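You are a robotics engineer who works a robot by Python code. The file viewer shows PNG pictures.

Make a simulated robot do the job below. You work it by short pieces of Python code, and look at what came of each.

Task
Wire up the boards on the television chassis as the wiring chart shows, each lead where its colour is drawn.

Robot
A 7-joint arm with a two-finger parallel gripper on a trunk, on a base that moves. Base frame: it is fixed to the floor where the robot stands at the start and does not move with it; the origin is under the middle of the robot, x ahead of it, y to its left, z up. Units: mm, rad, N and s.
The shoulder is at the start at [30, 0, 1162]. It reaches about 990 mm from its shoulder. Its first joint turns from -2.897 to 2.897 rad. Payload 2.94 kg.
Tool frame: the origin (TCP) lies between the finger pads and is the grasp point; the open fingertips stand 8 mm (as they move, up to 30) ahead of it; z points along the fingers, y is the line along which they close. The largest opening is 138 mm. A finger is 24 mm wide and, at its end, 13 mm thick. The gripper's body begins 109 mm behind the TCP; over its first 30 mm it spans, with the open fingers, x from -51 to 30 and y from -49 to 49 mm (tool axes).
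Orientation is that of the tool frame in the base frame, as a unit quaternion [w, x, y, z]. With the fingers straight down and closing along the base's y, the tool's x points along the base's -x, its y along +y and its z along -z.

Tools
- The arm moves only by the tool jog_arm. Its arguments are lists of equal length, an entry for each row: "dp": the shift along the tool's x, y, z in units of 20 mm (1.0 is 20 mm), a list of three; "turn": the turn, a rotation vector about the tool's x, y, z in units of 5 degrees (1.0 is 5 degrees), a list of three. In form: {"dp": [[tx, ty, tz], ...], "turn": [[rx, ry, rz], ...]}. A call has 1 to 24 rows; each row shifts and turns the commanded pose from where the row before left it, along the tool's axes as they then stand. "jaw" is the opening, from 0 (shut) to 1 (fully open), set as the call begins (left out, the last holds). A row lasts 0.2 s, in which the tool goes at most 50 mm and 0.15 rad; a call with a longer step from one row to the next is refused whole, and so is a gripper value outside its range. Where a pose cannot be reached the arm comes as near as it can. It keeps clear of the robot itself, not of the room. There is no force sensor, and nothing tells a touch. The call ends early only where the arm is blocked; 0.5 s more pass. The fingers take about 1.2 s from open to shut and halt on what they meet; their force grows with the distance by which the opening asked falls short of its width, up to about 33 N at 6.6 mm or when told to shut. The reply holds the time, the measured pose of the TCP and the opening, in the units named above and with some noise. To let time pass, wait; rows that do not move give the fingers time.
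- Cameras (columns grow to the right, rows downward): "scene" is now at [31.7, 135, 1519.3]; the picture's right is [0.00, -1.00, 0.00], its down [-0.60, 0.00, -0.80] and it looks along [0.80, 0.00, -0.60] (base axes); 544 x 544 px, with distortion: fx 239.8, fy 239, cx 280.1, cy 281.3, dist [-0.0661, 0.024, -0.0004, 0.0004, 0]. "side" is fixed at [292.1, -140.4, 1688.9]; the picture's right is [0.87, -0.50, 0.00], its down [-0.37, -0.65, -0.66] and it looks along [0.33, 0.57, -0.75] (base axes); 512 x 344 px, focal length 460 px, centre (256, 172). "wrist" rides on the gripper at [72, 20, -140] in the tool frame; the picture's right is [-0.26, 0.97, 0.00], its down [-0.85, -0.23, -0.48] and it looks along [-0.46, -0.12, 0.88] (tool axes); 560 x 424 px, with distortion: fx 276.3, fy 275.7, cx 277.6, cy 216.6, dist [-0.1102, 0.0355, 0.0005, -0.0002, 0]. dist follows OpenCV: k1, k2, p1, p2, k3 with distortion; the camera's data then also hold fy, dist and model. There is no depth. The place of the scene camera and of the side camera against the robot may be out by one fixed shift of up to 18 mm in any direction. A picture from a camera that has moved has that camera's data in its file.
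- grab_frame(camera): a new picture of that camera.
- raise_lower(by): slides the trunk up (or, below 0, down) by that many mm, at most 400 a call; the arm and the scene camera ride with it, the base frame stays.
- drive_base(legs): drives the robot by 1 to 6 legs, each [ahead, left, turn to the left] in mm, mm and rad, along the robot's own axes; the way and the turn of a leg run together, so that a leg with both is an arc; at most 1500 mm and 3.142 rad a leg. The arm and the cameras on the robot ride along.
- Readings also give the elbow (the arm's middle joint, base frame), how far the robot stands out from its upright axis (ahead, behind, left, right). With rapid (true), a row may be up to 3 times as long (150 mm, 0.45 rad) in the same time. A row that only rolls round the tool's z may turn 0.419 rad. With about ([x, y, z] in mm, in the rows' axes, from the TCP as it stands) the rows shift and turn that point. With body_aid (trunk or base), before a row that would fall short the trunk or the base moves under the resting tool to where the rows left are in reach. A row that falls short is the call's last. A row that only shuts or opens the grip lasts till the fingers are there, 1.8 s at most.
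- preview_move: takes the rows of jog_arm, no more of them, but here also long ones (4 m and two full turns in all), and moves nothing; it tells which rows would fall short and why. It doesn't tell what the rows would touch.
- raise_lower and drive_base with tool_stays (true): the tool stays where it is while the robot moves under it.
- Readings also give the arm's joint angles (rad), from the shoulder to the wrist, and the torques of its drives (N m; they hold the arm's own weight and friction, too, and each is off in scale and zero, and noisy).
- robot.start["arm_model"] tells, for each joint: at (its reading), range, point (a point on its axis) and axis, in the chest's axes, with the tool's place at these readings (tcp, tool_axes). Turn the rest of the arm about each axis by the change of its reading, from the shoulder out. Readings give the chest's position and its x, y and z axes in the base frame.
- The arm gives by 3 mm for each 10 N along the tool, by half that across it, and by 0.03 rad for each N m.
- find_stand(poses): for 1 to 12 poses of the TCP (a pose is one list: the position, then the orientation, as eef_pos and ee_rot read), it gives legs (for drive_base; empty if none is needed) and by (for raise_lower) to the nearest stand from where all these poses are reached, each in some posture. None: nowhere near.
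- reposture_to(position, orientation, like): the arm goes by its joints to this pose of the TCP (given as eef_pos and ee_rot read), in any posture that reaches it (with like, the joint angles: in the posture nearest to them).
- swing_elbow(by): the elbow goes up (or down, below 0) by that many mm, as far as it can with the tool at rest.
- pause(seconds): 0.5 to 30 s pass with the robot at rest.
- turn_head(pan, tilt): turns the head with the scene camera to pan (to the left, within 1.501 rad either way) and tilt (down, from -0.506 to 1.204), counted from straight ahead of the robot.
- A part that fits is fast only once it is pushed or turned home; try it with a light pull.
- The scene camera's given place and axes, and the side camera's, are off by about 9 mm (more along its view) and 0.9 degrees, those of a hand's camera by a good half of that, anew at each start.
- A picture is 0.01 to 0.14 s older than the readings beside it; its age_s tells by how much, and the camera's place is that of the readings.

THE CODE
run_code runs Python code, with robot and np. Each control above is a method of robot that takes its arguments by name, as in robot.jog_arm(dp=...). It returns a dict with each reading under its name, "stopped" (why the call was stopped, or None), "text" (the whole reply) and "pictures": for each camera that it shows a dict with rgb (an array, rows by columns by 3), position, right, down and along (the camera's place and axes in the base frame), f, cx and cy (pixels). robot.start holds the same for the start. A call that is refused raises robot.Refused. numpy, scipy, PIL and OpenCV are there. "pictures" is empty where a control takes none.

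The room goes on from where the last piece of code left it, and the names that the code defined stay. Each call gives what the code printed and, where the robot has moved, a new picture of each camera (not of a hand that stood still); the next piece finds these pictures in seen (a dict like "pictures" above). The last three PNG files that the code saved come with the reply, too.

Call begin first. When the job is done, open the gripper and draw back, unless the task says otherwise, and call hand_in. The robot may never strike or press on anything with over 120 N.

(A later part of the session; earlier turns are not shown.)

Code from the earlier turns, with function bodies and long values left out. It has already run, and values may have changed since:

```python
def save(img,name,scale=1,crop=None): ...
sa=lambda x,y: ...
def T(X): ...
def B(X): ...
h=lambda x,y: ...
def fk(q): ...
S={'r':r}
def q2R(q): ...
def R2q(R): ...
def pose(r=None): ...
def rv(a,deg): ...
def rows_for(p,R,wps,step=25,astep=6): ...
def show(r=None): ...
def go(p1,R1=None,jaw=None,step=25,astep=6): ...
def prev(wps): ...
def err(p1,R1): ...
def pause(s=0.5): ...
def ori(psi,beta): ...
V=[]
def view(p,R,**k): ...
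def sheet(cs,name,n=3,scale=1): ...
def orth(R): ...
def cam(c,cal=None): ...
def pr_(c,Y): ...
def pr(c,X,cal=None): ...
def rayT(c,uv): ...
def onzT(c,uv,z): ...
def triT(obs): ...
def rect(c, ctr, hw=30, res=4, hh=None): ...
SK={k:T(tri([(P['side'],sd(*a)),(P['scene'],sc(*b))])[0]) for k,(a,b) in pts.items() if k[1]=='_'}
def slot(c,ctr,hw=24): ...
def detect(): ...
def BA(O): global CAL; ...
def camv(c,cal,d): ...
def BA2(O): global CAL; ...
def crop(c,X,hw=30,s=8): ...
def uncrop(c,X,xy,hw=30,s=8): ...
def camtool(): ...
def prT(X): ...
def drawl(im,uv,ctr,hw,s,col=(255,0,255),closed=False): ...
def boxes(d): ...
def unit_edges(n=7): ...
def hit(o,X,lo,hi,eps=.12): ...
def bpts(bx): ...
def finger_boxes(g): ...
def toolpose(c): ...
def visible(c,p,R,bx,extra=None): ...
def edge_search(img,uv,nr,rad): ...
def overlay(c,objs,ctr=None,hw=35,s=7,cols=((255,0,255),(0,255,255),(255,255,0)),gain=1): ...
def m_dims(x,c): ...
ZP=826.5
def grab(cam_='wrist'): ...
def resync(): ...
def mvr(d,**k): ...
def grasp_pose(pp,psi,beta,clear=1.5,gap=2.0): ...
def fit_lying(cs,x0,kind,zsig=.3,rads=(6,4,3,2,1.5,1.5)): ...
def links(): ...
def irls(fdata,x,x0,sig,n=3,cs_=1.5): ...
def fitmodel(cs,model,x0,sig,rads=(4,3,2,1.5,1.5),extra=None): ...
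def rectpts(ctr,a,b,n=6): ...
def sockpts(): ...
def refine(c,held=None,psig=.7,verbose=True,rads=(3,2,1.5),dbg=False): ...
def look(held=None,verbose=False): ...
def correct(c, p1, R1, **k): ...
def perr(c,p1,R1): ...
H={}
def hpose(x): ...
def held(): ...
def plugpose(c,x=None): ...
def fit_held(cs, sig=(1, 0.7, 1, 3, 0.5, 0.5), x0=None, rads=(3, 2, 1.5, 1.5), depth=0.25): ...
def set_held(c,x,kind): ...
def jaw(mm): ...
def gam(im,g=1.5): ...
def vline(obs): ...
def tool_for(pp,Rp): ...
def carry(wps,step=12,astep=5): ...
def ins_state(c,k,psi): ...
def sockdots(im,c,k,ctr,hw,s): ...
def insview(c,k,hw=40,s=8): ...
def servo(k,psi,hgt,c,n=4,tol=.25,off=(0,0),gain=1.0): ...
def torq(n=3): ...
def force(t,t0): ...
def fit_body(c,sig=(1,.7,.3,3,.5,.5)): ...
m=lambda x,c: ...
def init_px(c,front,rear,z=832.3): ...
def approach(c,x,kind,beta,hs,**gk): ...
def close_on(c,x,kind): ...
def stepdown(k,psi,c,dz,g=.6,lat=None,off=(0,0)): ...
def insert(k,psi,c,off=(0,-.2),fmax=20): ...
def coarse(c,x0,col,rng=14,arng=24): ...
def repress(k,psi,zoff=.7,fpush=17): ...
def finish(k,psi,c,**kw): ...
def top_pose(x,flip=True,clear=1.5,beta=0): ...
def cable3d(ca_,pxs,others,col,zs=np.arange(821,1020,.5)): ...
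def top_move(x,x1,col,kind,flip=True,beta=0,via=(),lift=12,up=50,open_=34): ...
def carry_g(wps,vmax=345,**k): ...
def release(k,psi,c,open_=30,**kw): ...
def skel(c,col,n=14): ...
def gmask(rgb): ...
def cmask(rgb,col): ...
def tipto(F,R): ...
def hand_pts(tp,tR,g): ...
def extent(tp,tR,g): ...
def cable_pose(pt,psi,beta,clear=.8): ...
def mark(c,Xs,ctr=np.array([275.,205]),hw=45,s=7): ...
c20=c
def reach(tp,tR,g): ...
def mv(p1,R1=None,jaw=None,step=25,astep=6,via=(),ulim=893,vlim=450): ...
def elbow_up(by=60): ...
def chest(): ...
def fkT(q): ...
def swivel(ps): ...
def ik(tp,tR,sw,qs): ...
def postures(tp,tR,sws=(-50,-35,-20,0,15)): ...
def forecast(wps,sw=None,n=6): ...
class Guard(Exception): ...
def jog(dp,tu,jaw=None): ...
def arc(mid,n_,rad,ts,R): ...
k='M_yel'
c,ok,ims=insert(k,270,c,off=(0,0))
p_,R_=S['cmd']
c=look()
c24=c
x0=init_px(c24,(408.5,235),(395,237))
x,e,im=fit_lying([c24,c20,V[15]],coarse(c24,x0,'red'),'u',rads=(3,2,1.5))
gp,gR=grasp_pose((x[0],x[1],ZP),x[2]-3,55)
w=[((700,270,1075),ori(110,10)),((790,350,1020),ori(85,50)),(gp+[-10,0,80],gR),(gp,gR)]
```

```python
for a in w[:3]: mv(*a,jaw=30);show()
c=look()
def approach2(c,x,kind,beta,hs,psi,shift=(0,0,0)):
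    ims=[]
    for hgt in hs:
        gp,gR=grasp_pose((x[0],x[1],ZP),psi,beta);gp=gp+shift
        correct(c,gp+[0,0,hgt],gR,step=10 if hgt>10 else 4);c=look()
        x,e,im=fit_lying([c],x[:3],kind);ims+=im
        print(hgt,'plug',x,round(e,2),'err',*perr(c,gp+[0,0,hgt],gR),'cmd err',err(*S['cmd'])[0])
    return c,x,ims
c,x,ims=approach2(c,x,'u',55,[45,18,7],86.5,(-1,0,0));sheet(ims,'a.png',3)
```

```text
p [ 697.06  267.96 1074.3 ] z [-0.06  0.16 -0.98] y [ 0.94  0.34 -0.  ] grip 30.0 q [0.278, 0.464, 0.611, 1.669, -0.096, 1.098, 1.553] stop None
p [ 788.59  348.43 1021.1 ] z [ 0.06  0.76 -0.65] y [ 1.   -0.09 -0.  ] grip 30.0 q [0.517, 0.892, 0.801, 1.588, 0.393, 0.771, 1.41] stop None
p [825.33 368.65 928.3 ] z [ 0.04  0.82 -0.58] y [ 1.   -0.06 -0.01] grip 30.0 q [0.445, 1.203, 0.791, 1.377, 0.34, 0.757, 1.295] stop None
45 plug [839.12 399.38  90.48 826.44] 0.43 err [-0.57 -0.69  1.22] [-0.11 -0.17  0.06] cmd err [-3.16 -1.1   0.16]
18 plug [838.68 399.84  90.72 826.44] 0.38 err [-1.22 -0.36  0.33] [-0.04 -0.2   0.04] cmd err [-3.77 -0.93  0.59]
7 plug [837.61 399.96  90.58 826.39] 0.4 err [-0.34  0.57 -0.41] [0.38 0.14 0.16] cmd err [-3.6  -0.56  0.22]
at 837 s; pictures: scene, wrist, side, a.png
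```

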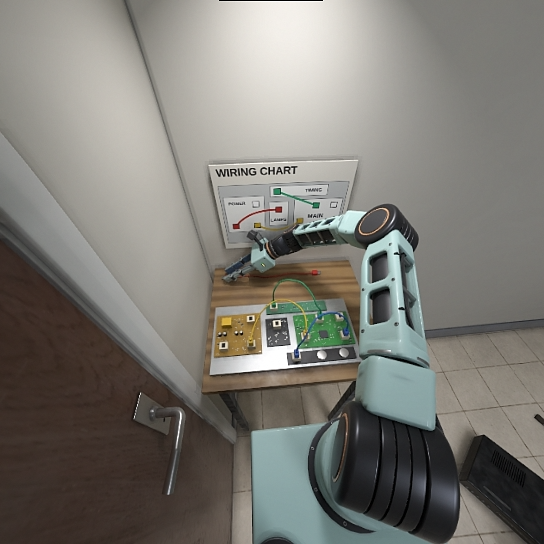

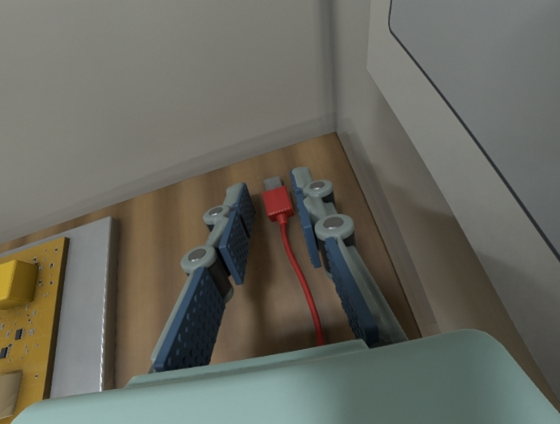

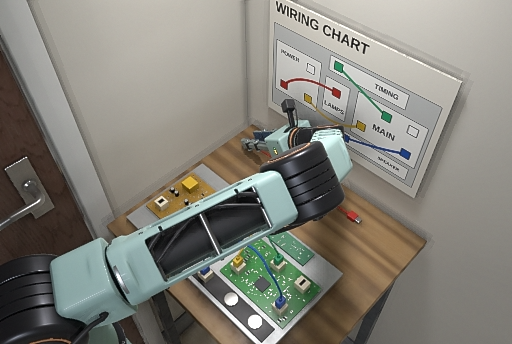

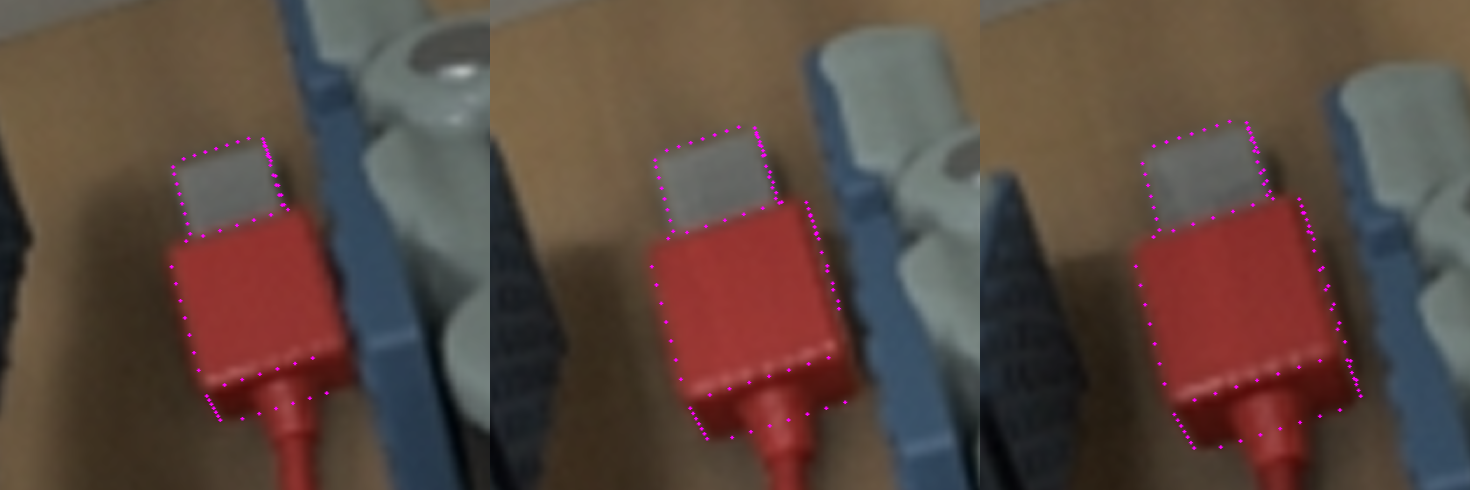

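```python
c,x,ims=approach2(c,x,'u',55,[0],86.5,(-1,0,0))
set_held(c,x,'u');H['x'][1]=0.2
jaw(22);g=jaw(0);ca=look(held())
xa,e,ia=fit_held([ca],sig=(1,1,1,.5,3,1));print('grip',g,'held',xa,e,plugpose(ca,xa)[0])
H['x'][:3]=xa[:3];H['ref']=ca
mvr([-15,-3,30],step=10);resync();cb=look(held());xb,e,ib=fit_held([cb],sig=(1,1,1,1,3,1));print(xb,e,cb['grip'])
sheet(ia+ib,'a.png',2)
k='P_red'
w=[((780,395,865),88,85),((710,385,890),105,60),((660,365,915),165,38),((600,375,915),230,20),((552,392,895),268,3),(SK[k]+[0,0,28],270,0)]
tw=[tool_for(p,ori(a,b)) for p,a,b in w]
forecast(tw,sw=-25);print([np.round(reach(a,b,18)) for a,b in tw])
```

```text
0 plug [838.26 400.12  91.1  826.42] 0.34 err [-0.01 -0.25 -1.17] [-0.32  0.25  0.14] cmd err [-3.92 -0.54 -1.69]
expected [ 0.74  1.79 37.63 35.31  0.    0.  ]
grip 18.6 held [ 0.49 -0.58 37.57 34.91  2.6  -0.04] 0.4169024799369288 [835.92 400.04 826.39]
[ 0.4  -0.86 37.59 34.1   3.42 -0.03] 0.27861455403310137 17.7
q [0.3  1.06 0.5  1.55 0.7  0.72 1.01] max|q5|,|q7|,q4 0.70 1.19 1.55 min|q6| 0.71 elbow v 54 e 0.000
q [ 0.19  0.84  0.6   1.64 -0.01  0.76  1.56] max|q5|,|q7|,q4 0.58 1.56 1.64 min|q6| 0.70 elbow v 100 e 0.000
q [ 0.05  0.7   0.71  1.75 -0.51  0.92  1.13] max|q5|,|q7|,q4 0.51 1.49 1.75 min|q6| 0.81 elbow v 144 e 0.000
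q [ 0.33  0.53  0.97  2.24 -0.85  0.46  0.4 ] max|q5|,|q7|,q4 0.85 1.01 2.24 min|q6| 0.46 elbow v 137 e 0.000
q [ 0.46  0.6   0.84  2.36  0.52  0.21 -1.8 ] max|q5|,|q7|,q4 0.83 1.80 2.36 min|q6| 0.17 elbow v 88 e 0.000
q [ 0.48  0.65  0.78  2.37  0.82  0.24 -2.2 ] max|q5|,|q7|,q4 0.82 2.20 2.37 min|q6| 0.21 elbow v 55 e 0.000
[array([834., 397.]), array([806., 418.]), array([737., 431.]), array([631., 400.]), array([608., 399.]), array([608., 391.])]
at 842 s; pictures: scene, wrist, side, a.png
```

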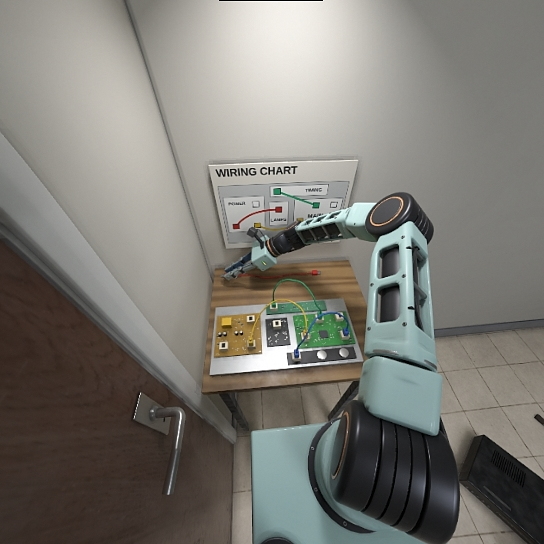

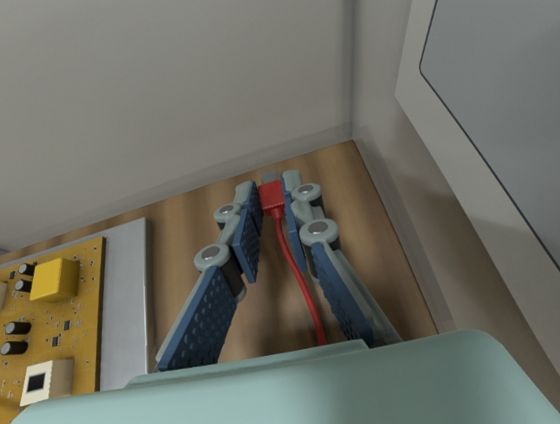

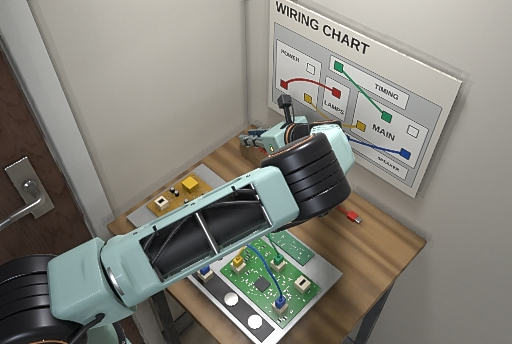

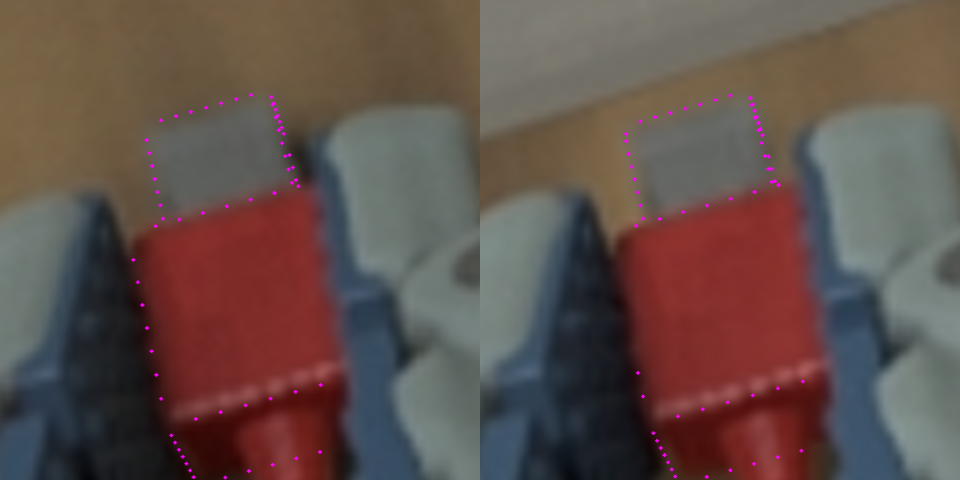

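```python
c=look(held())
tp,tR=tool_for((785,395,ZP+12),ori(85,90));correct(c,tp,tR,step=10);c=look(held())
tp,tR=tool_for((785,395,ZP+.6),ori(85,90));correct(c,tp,tR,step=4);c=look(held());print(plugpose(c)[0],err(*S['cmd']))
jaw(31);mvr([0,0,6],step=4);c=look()
x,e,im=fit_lying([c],(785,395,88),'u',rads=(3,2,1.5,1.5));print(x,e)
c,x,ims=approach(c,x,'u',55,[5,0])
ca,ia=close_on(c,x,'u')
mvr([-3,0,30],step=10);cb=look(held());xb,e,ib=fit_held([cb],sig=(1,1,1,1,3,1));print(xb,e,cb['grip'])
sheet(ia+ib,'a.png',2)
```

```text
[785.72 396.26 826.93] (array([1.58, 0.94, 0.94]), array([ 0.1 , -0.31,  0.02]))
[784.92 396.56  89.13 826.3 ] 0.4535907370538741
5 plug [784.89 396.56  89.11 826.22] 0.58 err [ 0.11 -0.51  0.17] [-0.08  0.06  0.04]
0 plug [784.97 396.48  89.35 826.24] 0.53 err [-0.04  0.49  0.3 ] [-0.02  0.1  -0.24]
expected [-1.38 -0.04 37.77 35.02  0.    0.  ]
grip 18.3 held [-1.22 -0.07 37.88 34.46  0.13  0.08] 0.4371939388367097 [784.94 396.65 825.82]
[-1.15 -0.09 37.91 34.13 -0.41 -0.05] 0.29341260253822565 18.3
at 854 s; pictures: scene, wrist, side, a.png
```

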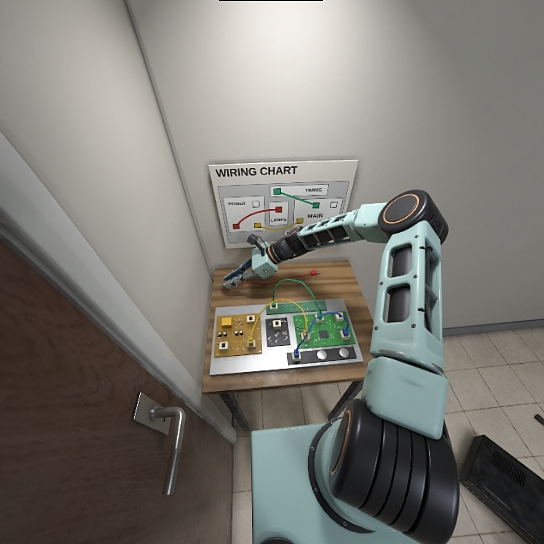

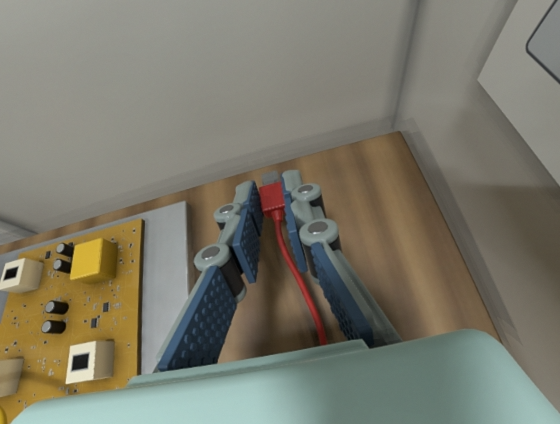

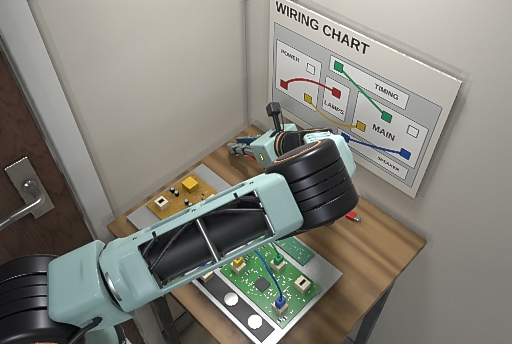

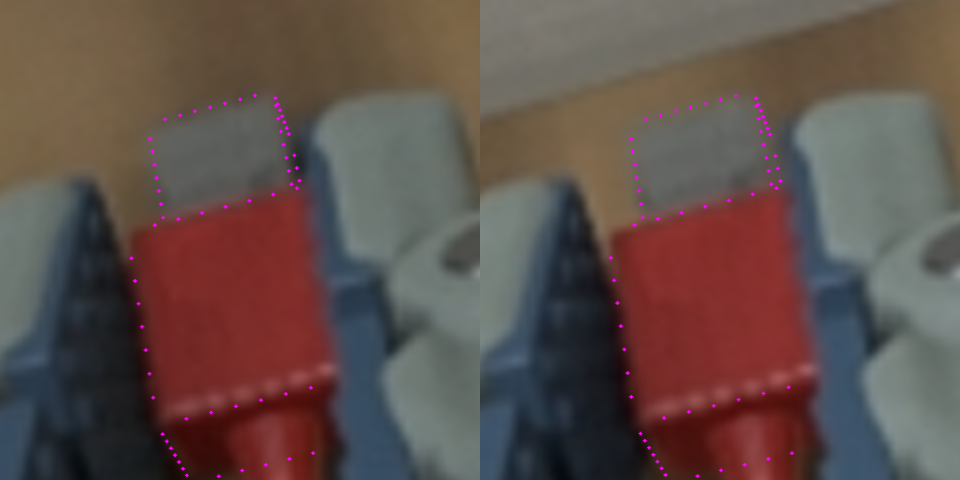

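```python
w=[((760,392,875),90,80),((710,385,895),105,58),((660,365,915),165,38),((600,375,915),230,20),((552,392,895),268,3),(SK[k]+[0,0,28],270,0)]
if carry_g(w):
    c=look(held(),True);xb,e,ib=fit_held([c]);print(ins_state(c,k,270),xb,e)
    save(gam(insview(c,k,40,8)),'a.png')
```

```text
(90, 80) elbow [ 532.37   22.52 1317.39] wrist [ 757.2   175.68 1094.54] q [0.417, 1.052, 0.717, 1.627, 0.307, 0.614, 1.311]
(105, 58) elbow [ 502.2   124.89 1394.09] wrist [ 739.75  270.9  1179.79] q [0.091, 0.787, 0.494, 1.648, 0.082, 0.764, 1.524]
(165, 38) elbow [ 464.64  166.85 1430.27] wrist [ 670.92  361.95 1222.76] q [-0.063, 0.649, 0.545, 1.763, -0.375, 0.871, 1.035]
(230, 20) elbow [ 409.32  121.92 1472.92] wrist [ 546.66  313.82 1212.19] q [0.202, 0.461, 0.817, 2.241, -0.675, 0.391, 0.255]
(268, 3) elbow [ 462.53  -23.72 1385.99] wrist [ 545.78  228.37 1155.37] q [0.7, 0.859, 1.15, 2.363, -0.923, 0.278, -0.438]
(270, 0) elbow [ 465.64  -47.02 1364.31] wrist [ 544.86  208.85 1136.46] q [0.752, 0.932, 1.131, 2.379, -0.963, 0.257, -0.515]
refine [ 0.07 -0.16 -0.23  0.   -0.03  0.05] n 110 mad 0.42
(array([ 0.53,  1.16, 15.32]), array([ 0.19, -0.26, -0.29])) [-1.21  0.02 37.88 31.92 -0.17  0.02] 0.3900369375118973
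at 871 s; pictures: scene, wrist, side, a.png
```

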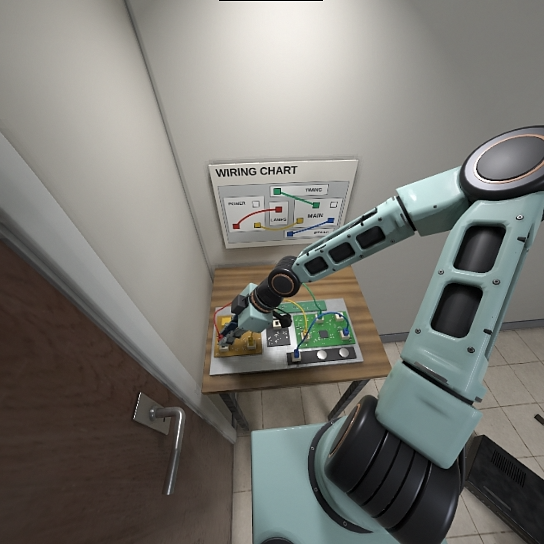

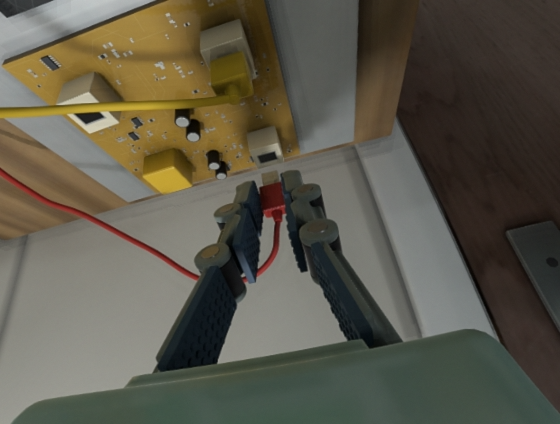

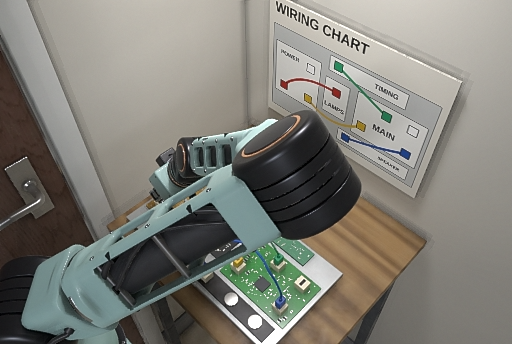

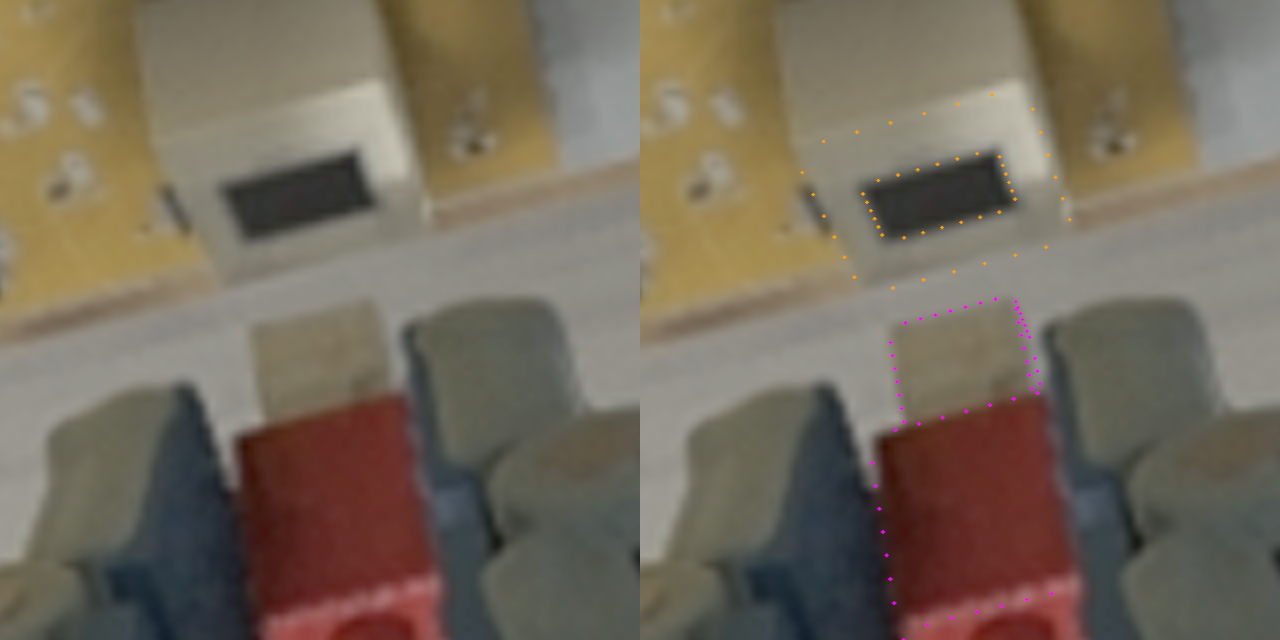

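```python
import inspect
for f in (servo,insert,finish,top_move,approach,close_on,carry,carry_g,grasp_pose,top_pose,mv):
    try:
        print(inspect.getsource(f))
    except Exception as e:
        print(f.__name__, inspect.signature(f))
print(k,H['x'])
```

```text
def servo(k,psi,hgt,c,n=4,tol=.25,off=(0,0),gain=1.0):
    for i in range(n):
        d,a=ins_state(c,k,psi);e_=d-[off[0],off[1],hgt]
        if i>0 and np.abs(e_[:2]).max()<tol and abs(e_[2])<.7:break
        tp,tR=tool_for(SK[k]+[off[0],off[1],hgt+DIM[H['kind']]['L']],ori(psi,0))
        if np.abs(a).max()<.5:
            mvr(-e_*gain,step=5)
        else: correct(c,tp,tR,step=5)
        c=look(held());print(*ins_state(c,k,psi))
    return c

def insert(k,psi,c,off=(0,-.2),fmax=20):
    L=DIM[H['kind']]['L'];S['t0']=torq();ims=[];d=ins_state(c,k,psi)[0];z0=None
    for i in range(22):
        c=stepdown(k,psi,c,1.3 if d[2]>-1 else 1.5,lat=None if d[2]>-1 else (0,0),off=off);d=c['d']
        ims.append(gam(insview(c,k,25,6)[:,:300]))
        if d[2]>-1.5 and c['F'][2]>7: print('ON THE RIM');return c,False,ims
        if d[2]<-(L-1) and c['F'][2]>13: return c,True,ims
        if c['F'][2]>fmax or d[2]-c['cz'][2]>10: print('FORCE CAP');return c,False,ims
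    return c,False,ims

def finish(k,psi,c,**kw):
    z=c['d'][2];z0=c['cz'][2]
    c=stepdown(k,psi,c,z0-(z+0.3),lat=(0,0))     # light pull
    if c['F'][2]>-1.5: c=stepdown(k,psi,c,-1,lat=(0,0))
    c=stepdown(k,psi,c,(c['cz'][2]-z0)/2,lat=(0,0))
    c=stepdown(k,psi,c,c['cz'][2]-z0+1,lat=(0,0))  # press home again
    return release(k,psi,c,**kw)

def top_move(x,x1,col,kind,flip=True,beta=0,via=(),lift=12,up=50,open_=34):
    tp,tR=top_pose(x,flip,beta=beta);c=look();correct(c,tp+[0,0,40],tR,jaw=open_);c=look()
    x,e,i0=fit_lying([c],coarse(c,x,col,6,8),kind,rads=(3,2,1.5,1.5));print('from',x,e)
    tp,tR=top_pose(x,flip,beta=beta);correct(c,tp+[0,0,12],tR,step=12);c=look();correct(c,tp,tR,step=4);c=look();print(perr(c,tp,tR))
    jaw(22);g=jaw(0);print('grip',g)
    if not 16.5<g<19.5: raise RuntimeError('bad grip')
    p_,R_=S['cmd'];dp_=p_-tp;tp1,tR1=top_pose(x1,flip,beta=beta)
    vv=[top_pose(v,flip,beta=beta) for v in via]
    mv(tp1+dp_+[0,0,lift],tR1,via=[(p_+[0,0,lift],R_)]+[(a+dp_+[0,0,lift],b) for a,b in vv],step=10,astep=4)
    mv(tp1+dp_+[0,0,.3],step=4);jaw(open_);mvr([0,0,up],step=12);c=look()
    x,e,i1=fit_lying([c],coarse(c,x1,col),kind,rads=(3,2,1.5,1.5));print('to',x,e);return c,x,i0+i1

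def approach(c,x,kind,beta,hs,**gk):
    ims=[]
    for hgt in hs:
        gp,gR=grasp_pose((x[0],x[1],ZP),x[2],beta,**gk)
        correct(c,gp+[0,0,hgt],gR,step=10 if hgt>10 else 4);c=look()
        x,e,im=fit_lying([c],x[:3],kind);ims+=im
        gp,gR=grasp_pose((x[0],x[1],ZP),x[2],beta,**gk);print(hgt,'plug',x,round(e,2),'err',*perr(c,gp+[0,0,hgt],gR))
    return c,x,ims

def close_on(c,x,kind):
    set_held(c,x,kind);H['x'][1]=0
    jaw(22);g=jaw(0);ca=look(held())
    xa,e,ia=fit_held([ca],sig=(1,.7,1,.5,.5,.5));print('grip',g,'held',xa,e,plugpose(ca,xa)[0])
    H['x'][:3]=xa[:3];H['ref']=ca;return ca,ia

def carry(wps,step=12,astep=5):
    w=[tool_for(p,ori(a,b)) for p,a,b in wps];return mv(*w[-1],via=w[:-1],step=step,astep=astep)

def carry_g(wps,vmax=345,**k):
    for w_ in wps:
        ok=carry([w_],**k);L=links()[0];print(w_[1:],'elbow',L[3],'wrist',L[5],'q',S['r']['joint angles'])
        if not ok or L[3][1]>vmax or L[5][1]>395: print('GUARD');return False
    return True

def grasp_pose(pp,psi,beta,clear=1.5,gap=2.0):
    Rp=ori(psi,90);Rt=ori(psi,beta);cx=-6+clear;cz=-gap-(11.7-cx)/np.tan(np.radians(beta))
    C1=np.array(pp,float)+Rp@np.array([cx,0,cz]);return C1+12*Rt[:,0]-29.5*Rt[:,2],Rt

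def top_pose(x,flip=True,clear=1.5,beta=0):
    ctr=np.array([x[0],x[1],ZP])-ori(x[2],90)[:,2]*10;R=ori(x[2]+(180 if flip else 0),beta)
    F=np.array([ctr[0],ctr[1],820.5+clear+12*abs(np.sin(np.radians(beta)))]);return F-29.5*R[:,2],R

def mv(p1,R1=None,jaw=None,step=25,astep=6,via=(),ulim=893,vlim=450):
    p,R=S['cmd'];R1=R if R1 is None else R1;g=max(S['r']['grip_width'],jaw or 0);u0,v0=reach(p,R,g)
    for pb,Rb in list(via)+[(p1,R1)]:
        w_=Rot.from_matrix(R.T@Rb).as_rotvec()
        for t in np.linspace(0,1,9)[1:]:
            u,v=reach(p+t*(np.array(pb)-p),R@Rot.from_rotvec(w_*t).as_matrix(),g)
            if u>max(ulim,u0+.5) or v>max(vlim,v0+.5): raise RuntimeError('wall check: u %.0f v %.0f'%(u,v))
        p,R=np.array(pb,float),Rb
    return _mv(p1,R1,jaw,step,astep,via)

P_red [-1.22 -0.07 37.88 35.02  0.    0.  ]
at 871 s; pictures: none, as the robot has not moved
```

```python
c=look(held());print(*ins_state(c,k,270))
c=servo(k,270,6,c,1);c=servo(k,270,2.5,c,2,tol=.5,gain=.8)
save('ins',gam(insview(c,k,25,6))) if len(inspect.signature(save).parameters)>=2 else None
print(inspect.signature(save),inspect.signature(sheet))
```

```text
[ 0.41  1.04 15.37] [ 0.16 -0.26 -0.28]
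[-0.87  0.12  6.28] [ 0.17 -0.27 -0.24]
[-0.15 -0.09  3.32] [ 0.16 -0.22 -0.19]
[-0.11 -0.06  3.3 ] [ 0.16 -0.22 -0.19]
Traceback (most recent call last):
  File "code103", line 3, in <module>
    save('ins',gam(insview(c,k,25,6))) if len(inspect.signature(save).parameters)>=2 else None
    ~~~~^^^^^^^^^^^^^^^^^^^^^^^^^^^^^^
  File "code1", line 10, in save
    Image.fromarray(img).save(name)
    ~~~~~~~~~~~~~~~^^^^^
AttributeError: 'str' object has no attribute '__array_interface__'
at 876 s; pictures: scene, wrist, side
```

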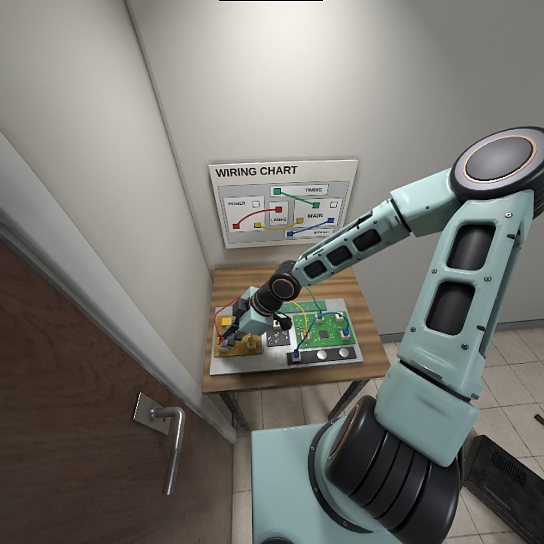

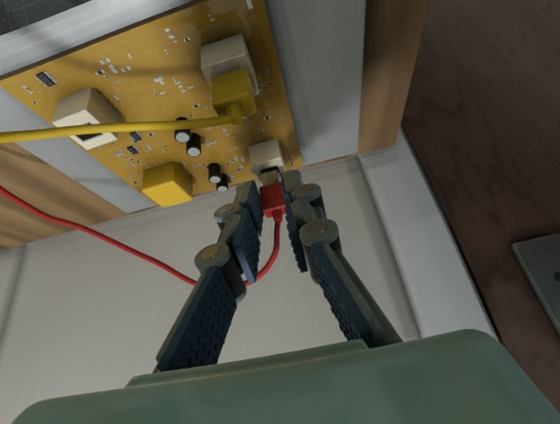

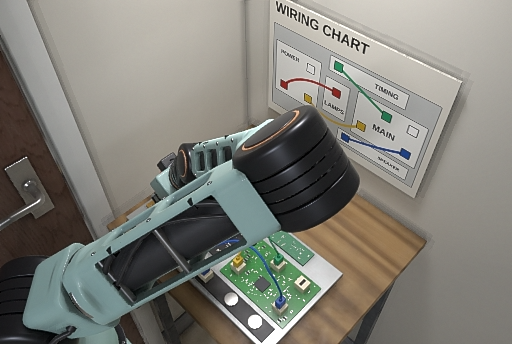

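```python
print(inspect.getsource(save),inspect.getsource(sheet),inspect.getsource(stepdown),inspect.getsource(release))
save(gam(insview(c,k,25,6)),'ins.png')
```

```text
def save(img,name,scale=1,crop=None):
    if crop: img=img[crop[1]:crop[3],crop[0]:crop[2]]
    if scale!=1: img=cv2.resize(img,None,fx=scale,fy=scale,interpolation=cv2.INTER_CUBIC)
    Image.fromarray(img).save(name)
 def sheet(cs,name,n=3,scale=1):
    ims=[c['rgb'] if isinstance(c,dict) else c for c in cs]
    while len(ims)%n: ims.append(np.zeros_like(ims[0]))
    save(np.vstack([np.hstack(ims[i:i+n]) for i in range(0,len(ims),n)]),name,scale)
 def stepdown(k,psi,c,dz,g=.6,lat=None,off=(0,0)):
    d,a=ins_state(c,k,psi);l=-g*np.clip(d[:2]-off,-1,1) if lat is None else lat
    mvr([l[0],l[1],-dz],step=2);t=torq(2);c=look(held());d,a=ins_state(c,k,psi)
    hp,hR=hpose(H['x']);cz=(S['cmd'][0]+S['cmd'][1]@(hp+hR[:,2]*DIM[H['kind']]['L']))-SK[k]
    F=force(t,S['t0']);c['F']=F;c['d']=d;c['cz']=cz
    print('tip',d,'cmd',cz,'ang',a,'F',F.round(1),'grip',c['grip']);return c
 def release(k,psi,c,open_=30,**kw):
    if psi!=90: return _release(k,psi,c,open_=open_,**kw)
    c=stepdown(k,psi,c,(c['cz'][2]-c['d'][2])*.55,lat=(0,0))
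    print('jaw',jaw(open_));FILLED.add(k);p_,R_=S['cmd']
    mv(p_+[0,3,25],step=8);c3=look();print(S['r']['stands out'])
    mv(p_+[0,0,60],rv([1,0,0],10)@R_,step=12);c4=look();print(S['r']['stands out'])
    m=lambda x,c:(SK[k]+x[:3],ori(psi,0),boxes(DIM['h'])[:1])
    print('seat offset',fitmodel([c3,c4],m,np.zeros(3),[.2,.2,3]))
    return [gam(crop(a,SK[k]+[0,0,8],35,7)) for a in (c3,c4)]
at 876 s; pictures: ins.png
```

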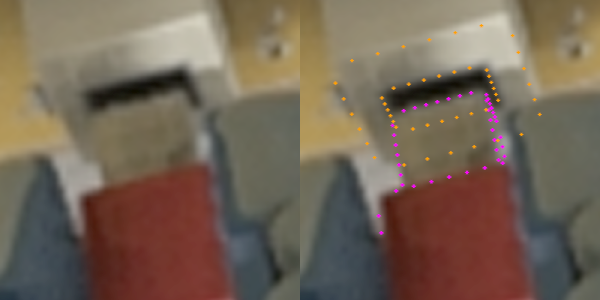

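```python
c,ok,ims=insert(k,270,c,off=(0,0));print(ok)
sheet(ims,'ins.png',n=5,scale=.8)
```

```text
tip [-0.17 -1.09  1.39] cmd [ 0.48 -1.02  1.65] ang [ 0.23 -0.2  -0.16] F [-0.3  0.   0.3] grip 17.8
tip [ 0.06 -0.33  0.04] cmd [ 0.58 -0.42  0.35] ang [ 0.24 -0.1  -0.15] F [-1.4  1.2 -0.2] grip 17.8
tip [ 0.05 -0.29 -0.37] cmd [ 0.55 -0.23 -0.95] ang [ 0.28 -0.06 -0.12] F [-2.3  1.   1.3] grip 17.8
tip [ 0.09 -0.15 -0.8 ] cmd [ 0.52 -0.05 -2.25] ang [ 0.11 -0.07 -0.16] F [-2.4 -1.4  2.6] grip 17.8
tip [-0.13 -0.22 -2.3 ] cmd [ 0.46  0.04 -3.55] ang [ 0.16 -0.04 -0.08] F [-2.6 -1.3  3.8] grip 17.8
tip [-0.   -0.02 -4.6 ] cmd [ 0.46  0.04 -5.05] ang [ 0.3  -0.07 -0.14] F [-2.6 -0.6  2.7] grip 17.8
tip [ 0.03 -0.   -5.13] cmd [ 0.46  0.04 -6.55] ang [ 0.46 -0.21 -0.18] F [-3.   0.3  4.8] grip 17.8
tip [ 0.59  0.41 -6.23] cmd [ 0.46  0.04 -8.05] ang [ 0.46 -0.05 -0.09] F [-3.  -1.5  6.6] grip 17.8
tip [ 0.3   0.12 -6.63] cmd [ 0.46  0.04 -9.55] ang [ 0.5  -0.21 -0.17] F [-3.4 -2.6  9.3] grip 17.8
tip [ 0.5   0.13 -8.56] cmd [  0.46   0.04 -11.05] ang [0.35 0.12 0.09] F [-4.7 -2.5 11.4] grip 17.8
tip [ -0.07   0.2  -10.43] cmd [  0.46   0.04 -12.55] ang [ 0.28 -0.02  0.03] F [-3.7 -2.4  9.3] grip 17.8
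tip [ -0.22  -0.07 -11.16] cmd [  0.46   0.04 -14.05] ang [ 0.27 -0.06  0.08] F [-3.5 -2.3  9.2] grip 17.8
tip [  0.12   0.65 -11.45] cmd [  0.46   0.04 -15.55] ang [ 0.64 -0.02  0.02] F [-4.8 -0.9 12.7] grip 17.8
LARGE ERR (array([-1.42,  0.5 ,  4.94]), array([ 0.72, -0.08,  0.11]))
tip [  0.08   0.59 -11.38] cmd [  0.46   0.04 -17.05] ang [ 0.76 -0.21 -0.06] F [-4.2 -1.5 16.3] grip 17.8
True
at 904 s; pictures: scene, wrist, side, ins.png
```

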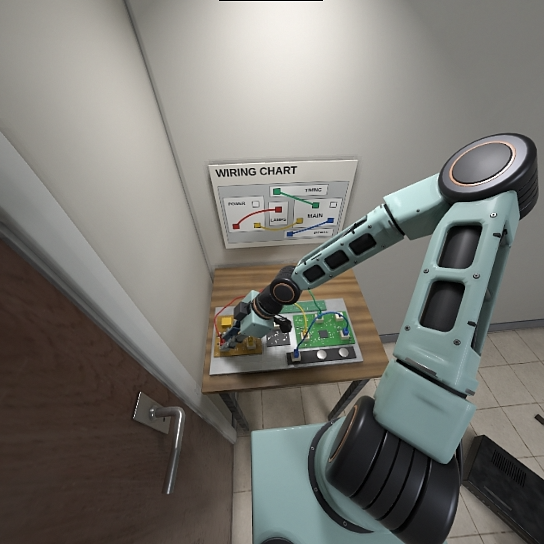

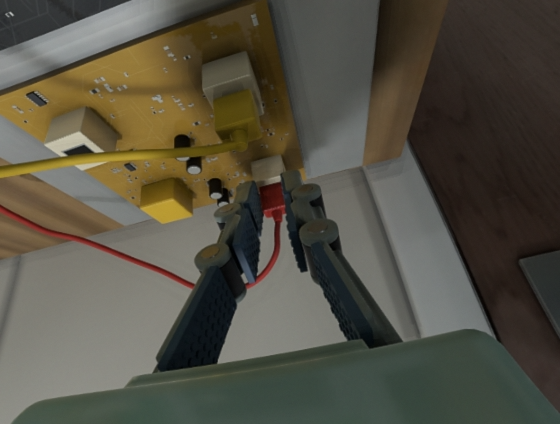

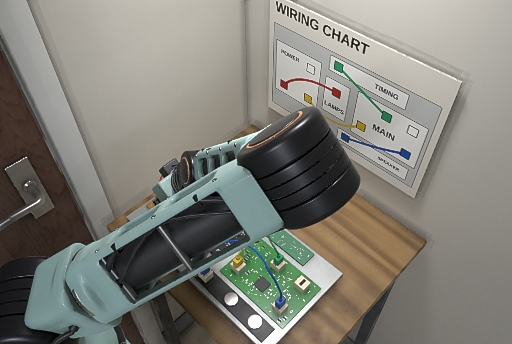

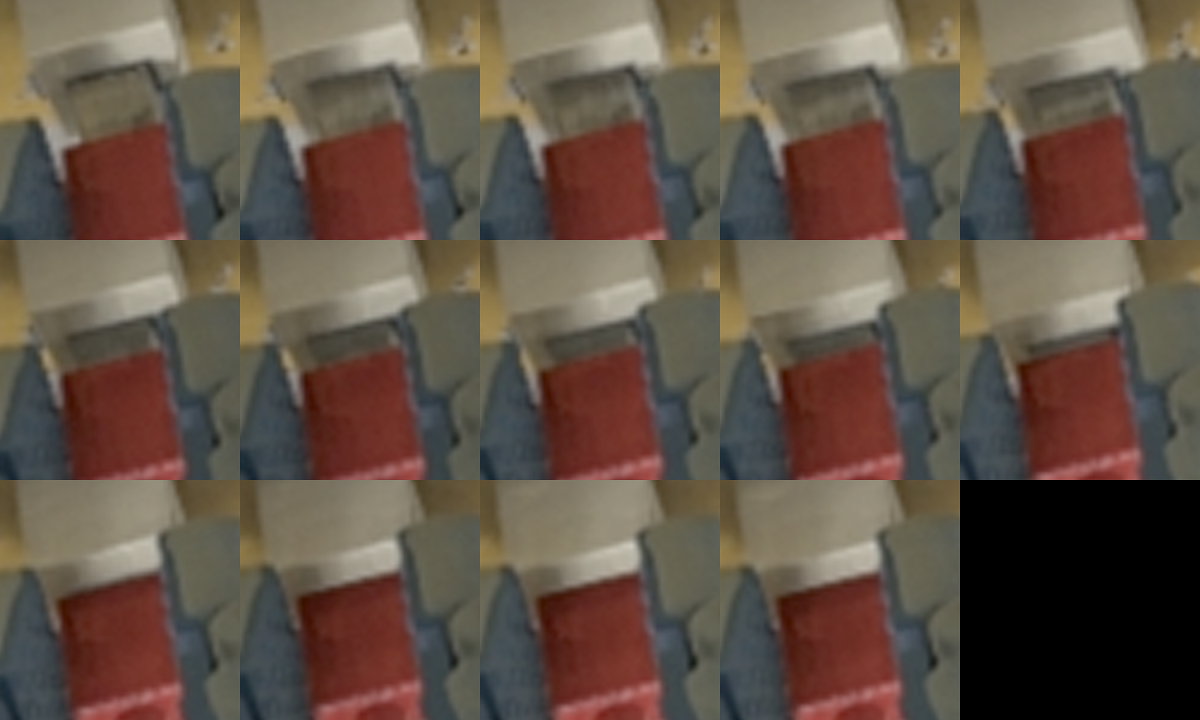

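```python
ims=finish(k,270,c,back=35,up=45)
sheet(ims,'fin.png',n=2)
```

```text
tip [ -0.22  -0.11 -11.18] cmd [  0.46   0.04 -11.08] ang [ 0.3  -0.11  0.02] F [-2.8  1.6  2.4] grip 17.8
tip [  0.06   0.22 -11.61] cmd [  0.46   0.04 -10.08] ang [ 0.12 -0.12 -0.  ] F [-2.3  1.9 -0.6] grip 17.8
tip [ -0.21   0.   -11.2 ] cmd [  0.46   0.04 -13.57] ang [ 0.48 -0.22  0.03] F [-1.8 -0.1  7.6] grip 17.8
LARGE ERR (array([-1.52,  0.53,  5.94]), array([ 0.86, -0.25,  0.05]))
tip [ -0.02   0.69 -11.71] cmd [  0.46   0.04 -18.05] ang [ 0.79 -0.25  0.03] F [-4.4 -2.4 19.2] grip 17.8
tip [ -0.27   0.01 -11.12] cmd [  0.46   0.04 -14.56] ang [ 0.39 -0.19 -0.03] F [-1.7 -1.7  8.3] grip 17.8
jaw 30.1
seat offset (array([ 0.3 ,  0.01, -0.04]), np.float64(0.5551920523001115))
at 919 s; pictures: scene, wrist, side, fin.png
```

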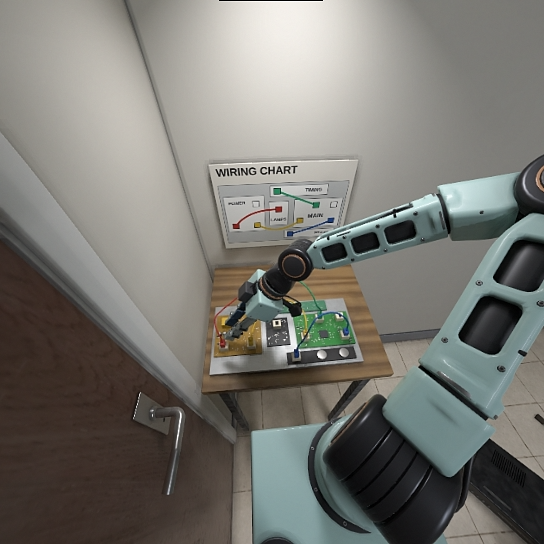

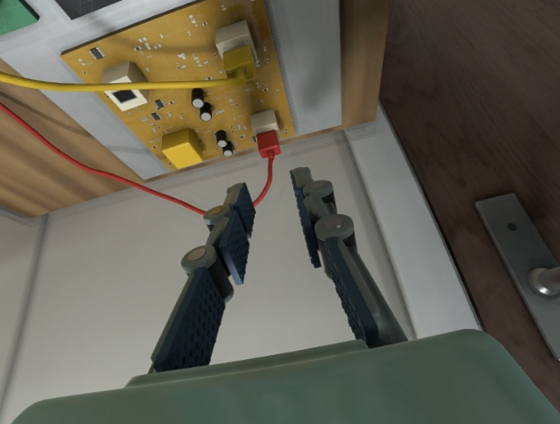

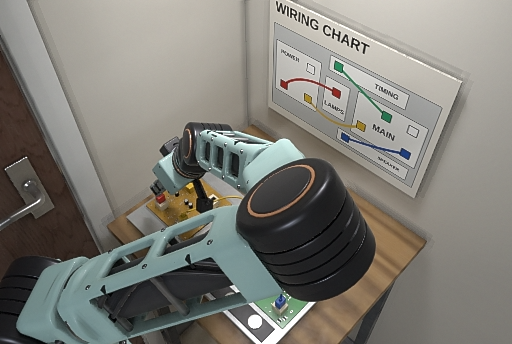

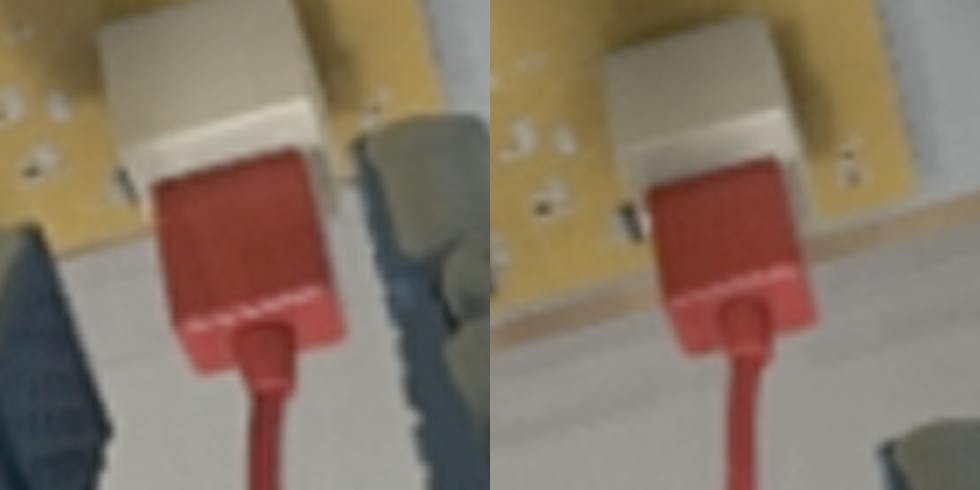

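```python
print(S['cmd'][0])
p_,R_=S['cmd']
w=[(p_+[0,-20,90],R_),((640,260,1070),ori(250,20)),((720,200,1050),ori(190,5))]
try:
    print(forecast(w))
except Exception as e: print('fc',e)
```

```text
[546.95 342.33 957.32]
q [ 1.17  0.87  1.65  2.34 -0.51  0.65 -0.81] max|q5|,|q7|,q4 0.79 0.81 2.38 min|q6| 0.47 elbow v -95 e 0.000
q [ 0.42  0.89  1.38  1.7  -0.93  1.69 -0.09] max|q5|,|q7|,q4 0.93 0.58 2.26 min|q6| 0.82 elbow v 47 e 0.000
q [ 0.66  0.92  1.32  1.59 -0.85  1.43  0.59] max|q5|,|q7|,q4 0.91 0.59 1.67 min|q6| 1.43 elbow v 35 e 0.000
None
at 919 s; pictures: none, as the robot has not moved
```

```python
mv(*w[-1],via=w[:-1],jaw=40);c=look();print(S['r']['joint angles'])
save(gam(c['rgb']),'w.png',2)
```

```text
[0.504, 0.667, 0.93, 1.6, -0.536, 1.243, 0.367]
at 927 s; pictures: scene, wrist, side, w.png
```

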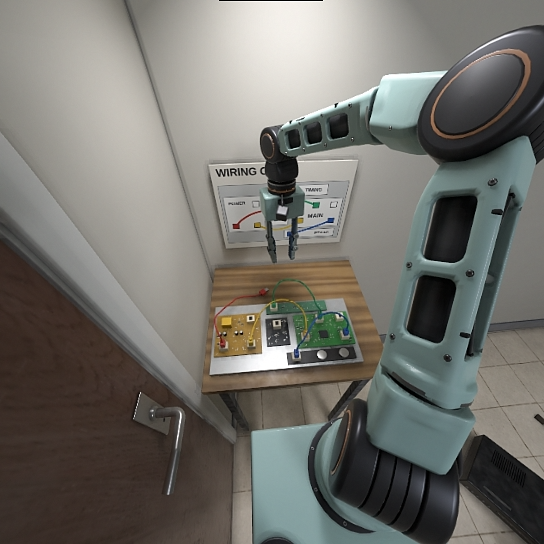

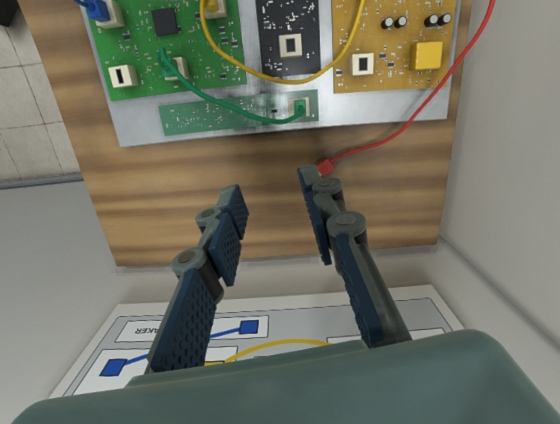

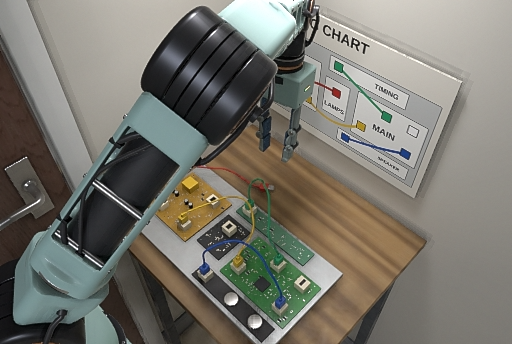

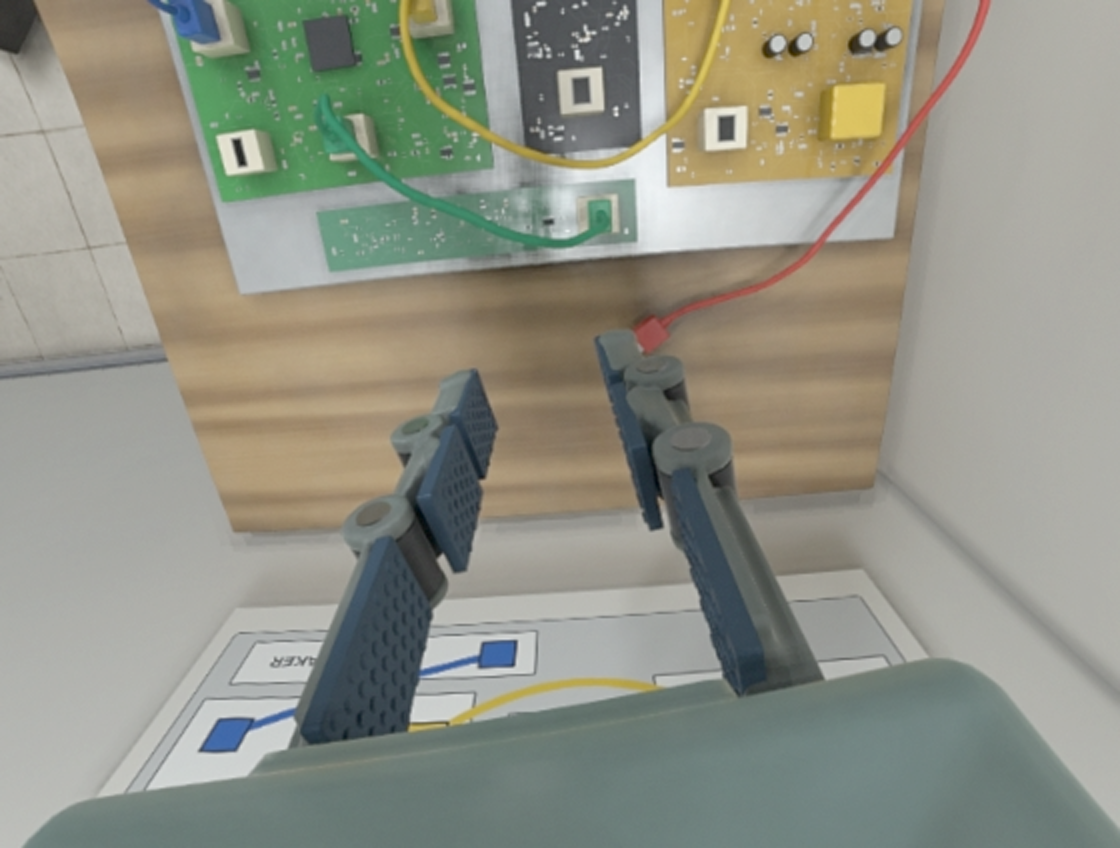

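```python
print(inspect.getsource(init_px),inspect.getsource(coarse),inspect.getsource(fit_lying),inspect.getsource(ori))
mv((745,250,1020),jaw=50);c=look()
save(gam(c['rgb']),'w.png',2)
```

```text
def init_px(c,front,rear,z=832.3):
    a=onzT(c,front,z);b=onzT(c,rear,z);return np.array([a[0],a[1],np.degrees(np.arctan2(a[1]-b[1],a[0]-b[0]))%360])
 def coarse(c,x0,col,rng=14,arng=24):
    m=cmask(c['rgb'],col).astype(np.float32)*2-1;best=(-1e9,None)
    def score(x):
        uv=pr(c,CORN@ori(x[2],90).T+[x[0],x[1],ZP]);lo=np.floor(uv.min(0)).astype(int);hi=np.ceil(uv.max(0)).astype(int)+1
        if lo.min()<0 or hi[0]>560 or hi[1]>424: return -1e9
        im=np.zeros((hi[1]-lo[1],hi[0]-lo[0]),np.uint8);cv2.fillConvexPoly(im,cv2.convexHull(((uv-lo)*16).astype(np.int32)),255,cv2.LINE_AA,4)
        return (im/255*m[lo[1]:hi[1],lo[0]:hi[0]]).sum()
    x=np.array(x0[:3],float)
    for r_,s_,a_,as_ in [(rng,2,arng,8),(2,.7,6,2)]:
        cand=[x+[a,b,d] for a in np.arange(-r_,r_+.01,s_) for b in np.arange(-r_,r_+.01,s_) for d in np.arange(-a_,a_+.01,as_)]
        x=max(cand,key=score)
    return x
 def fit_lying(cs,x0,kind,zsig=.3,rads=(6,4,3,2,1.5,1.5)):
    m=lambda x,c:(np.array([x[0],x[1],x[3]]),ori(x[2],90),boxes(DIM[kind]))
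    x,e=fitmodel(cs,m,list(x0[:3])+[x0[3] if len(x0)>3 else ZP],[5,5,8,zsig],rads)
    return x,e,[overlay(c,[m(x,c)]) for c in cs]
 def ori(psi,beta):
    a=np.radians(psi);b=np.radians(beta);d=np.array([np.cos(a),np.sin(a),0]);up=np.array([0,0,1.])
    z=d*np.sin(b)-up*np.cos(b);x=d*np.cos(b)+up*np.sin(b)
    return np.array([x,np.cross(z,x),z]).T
at 929 s; pictures: scene, wrist, side, w.png
```

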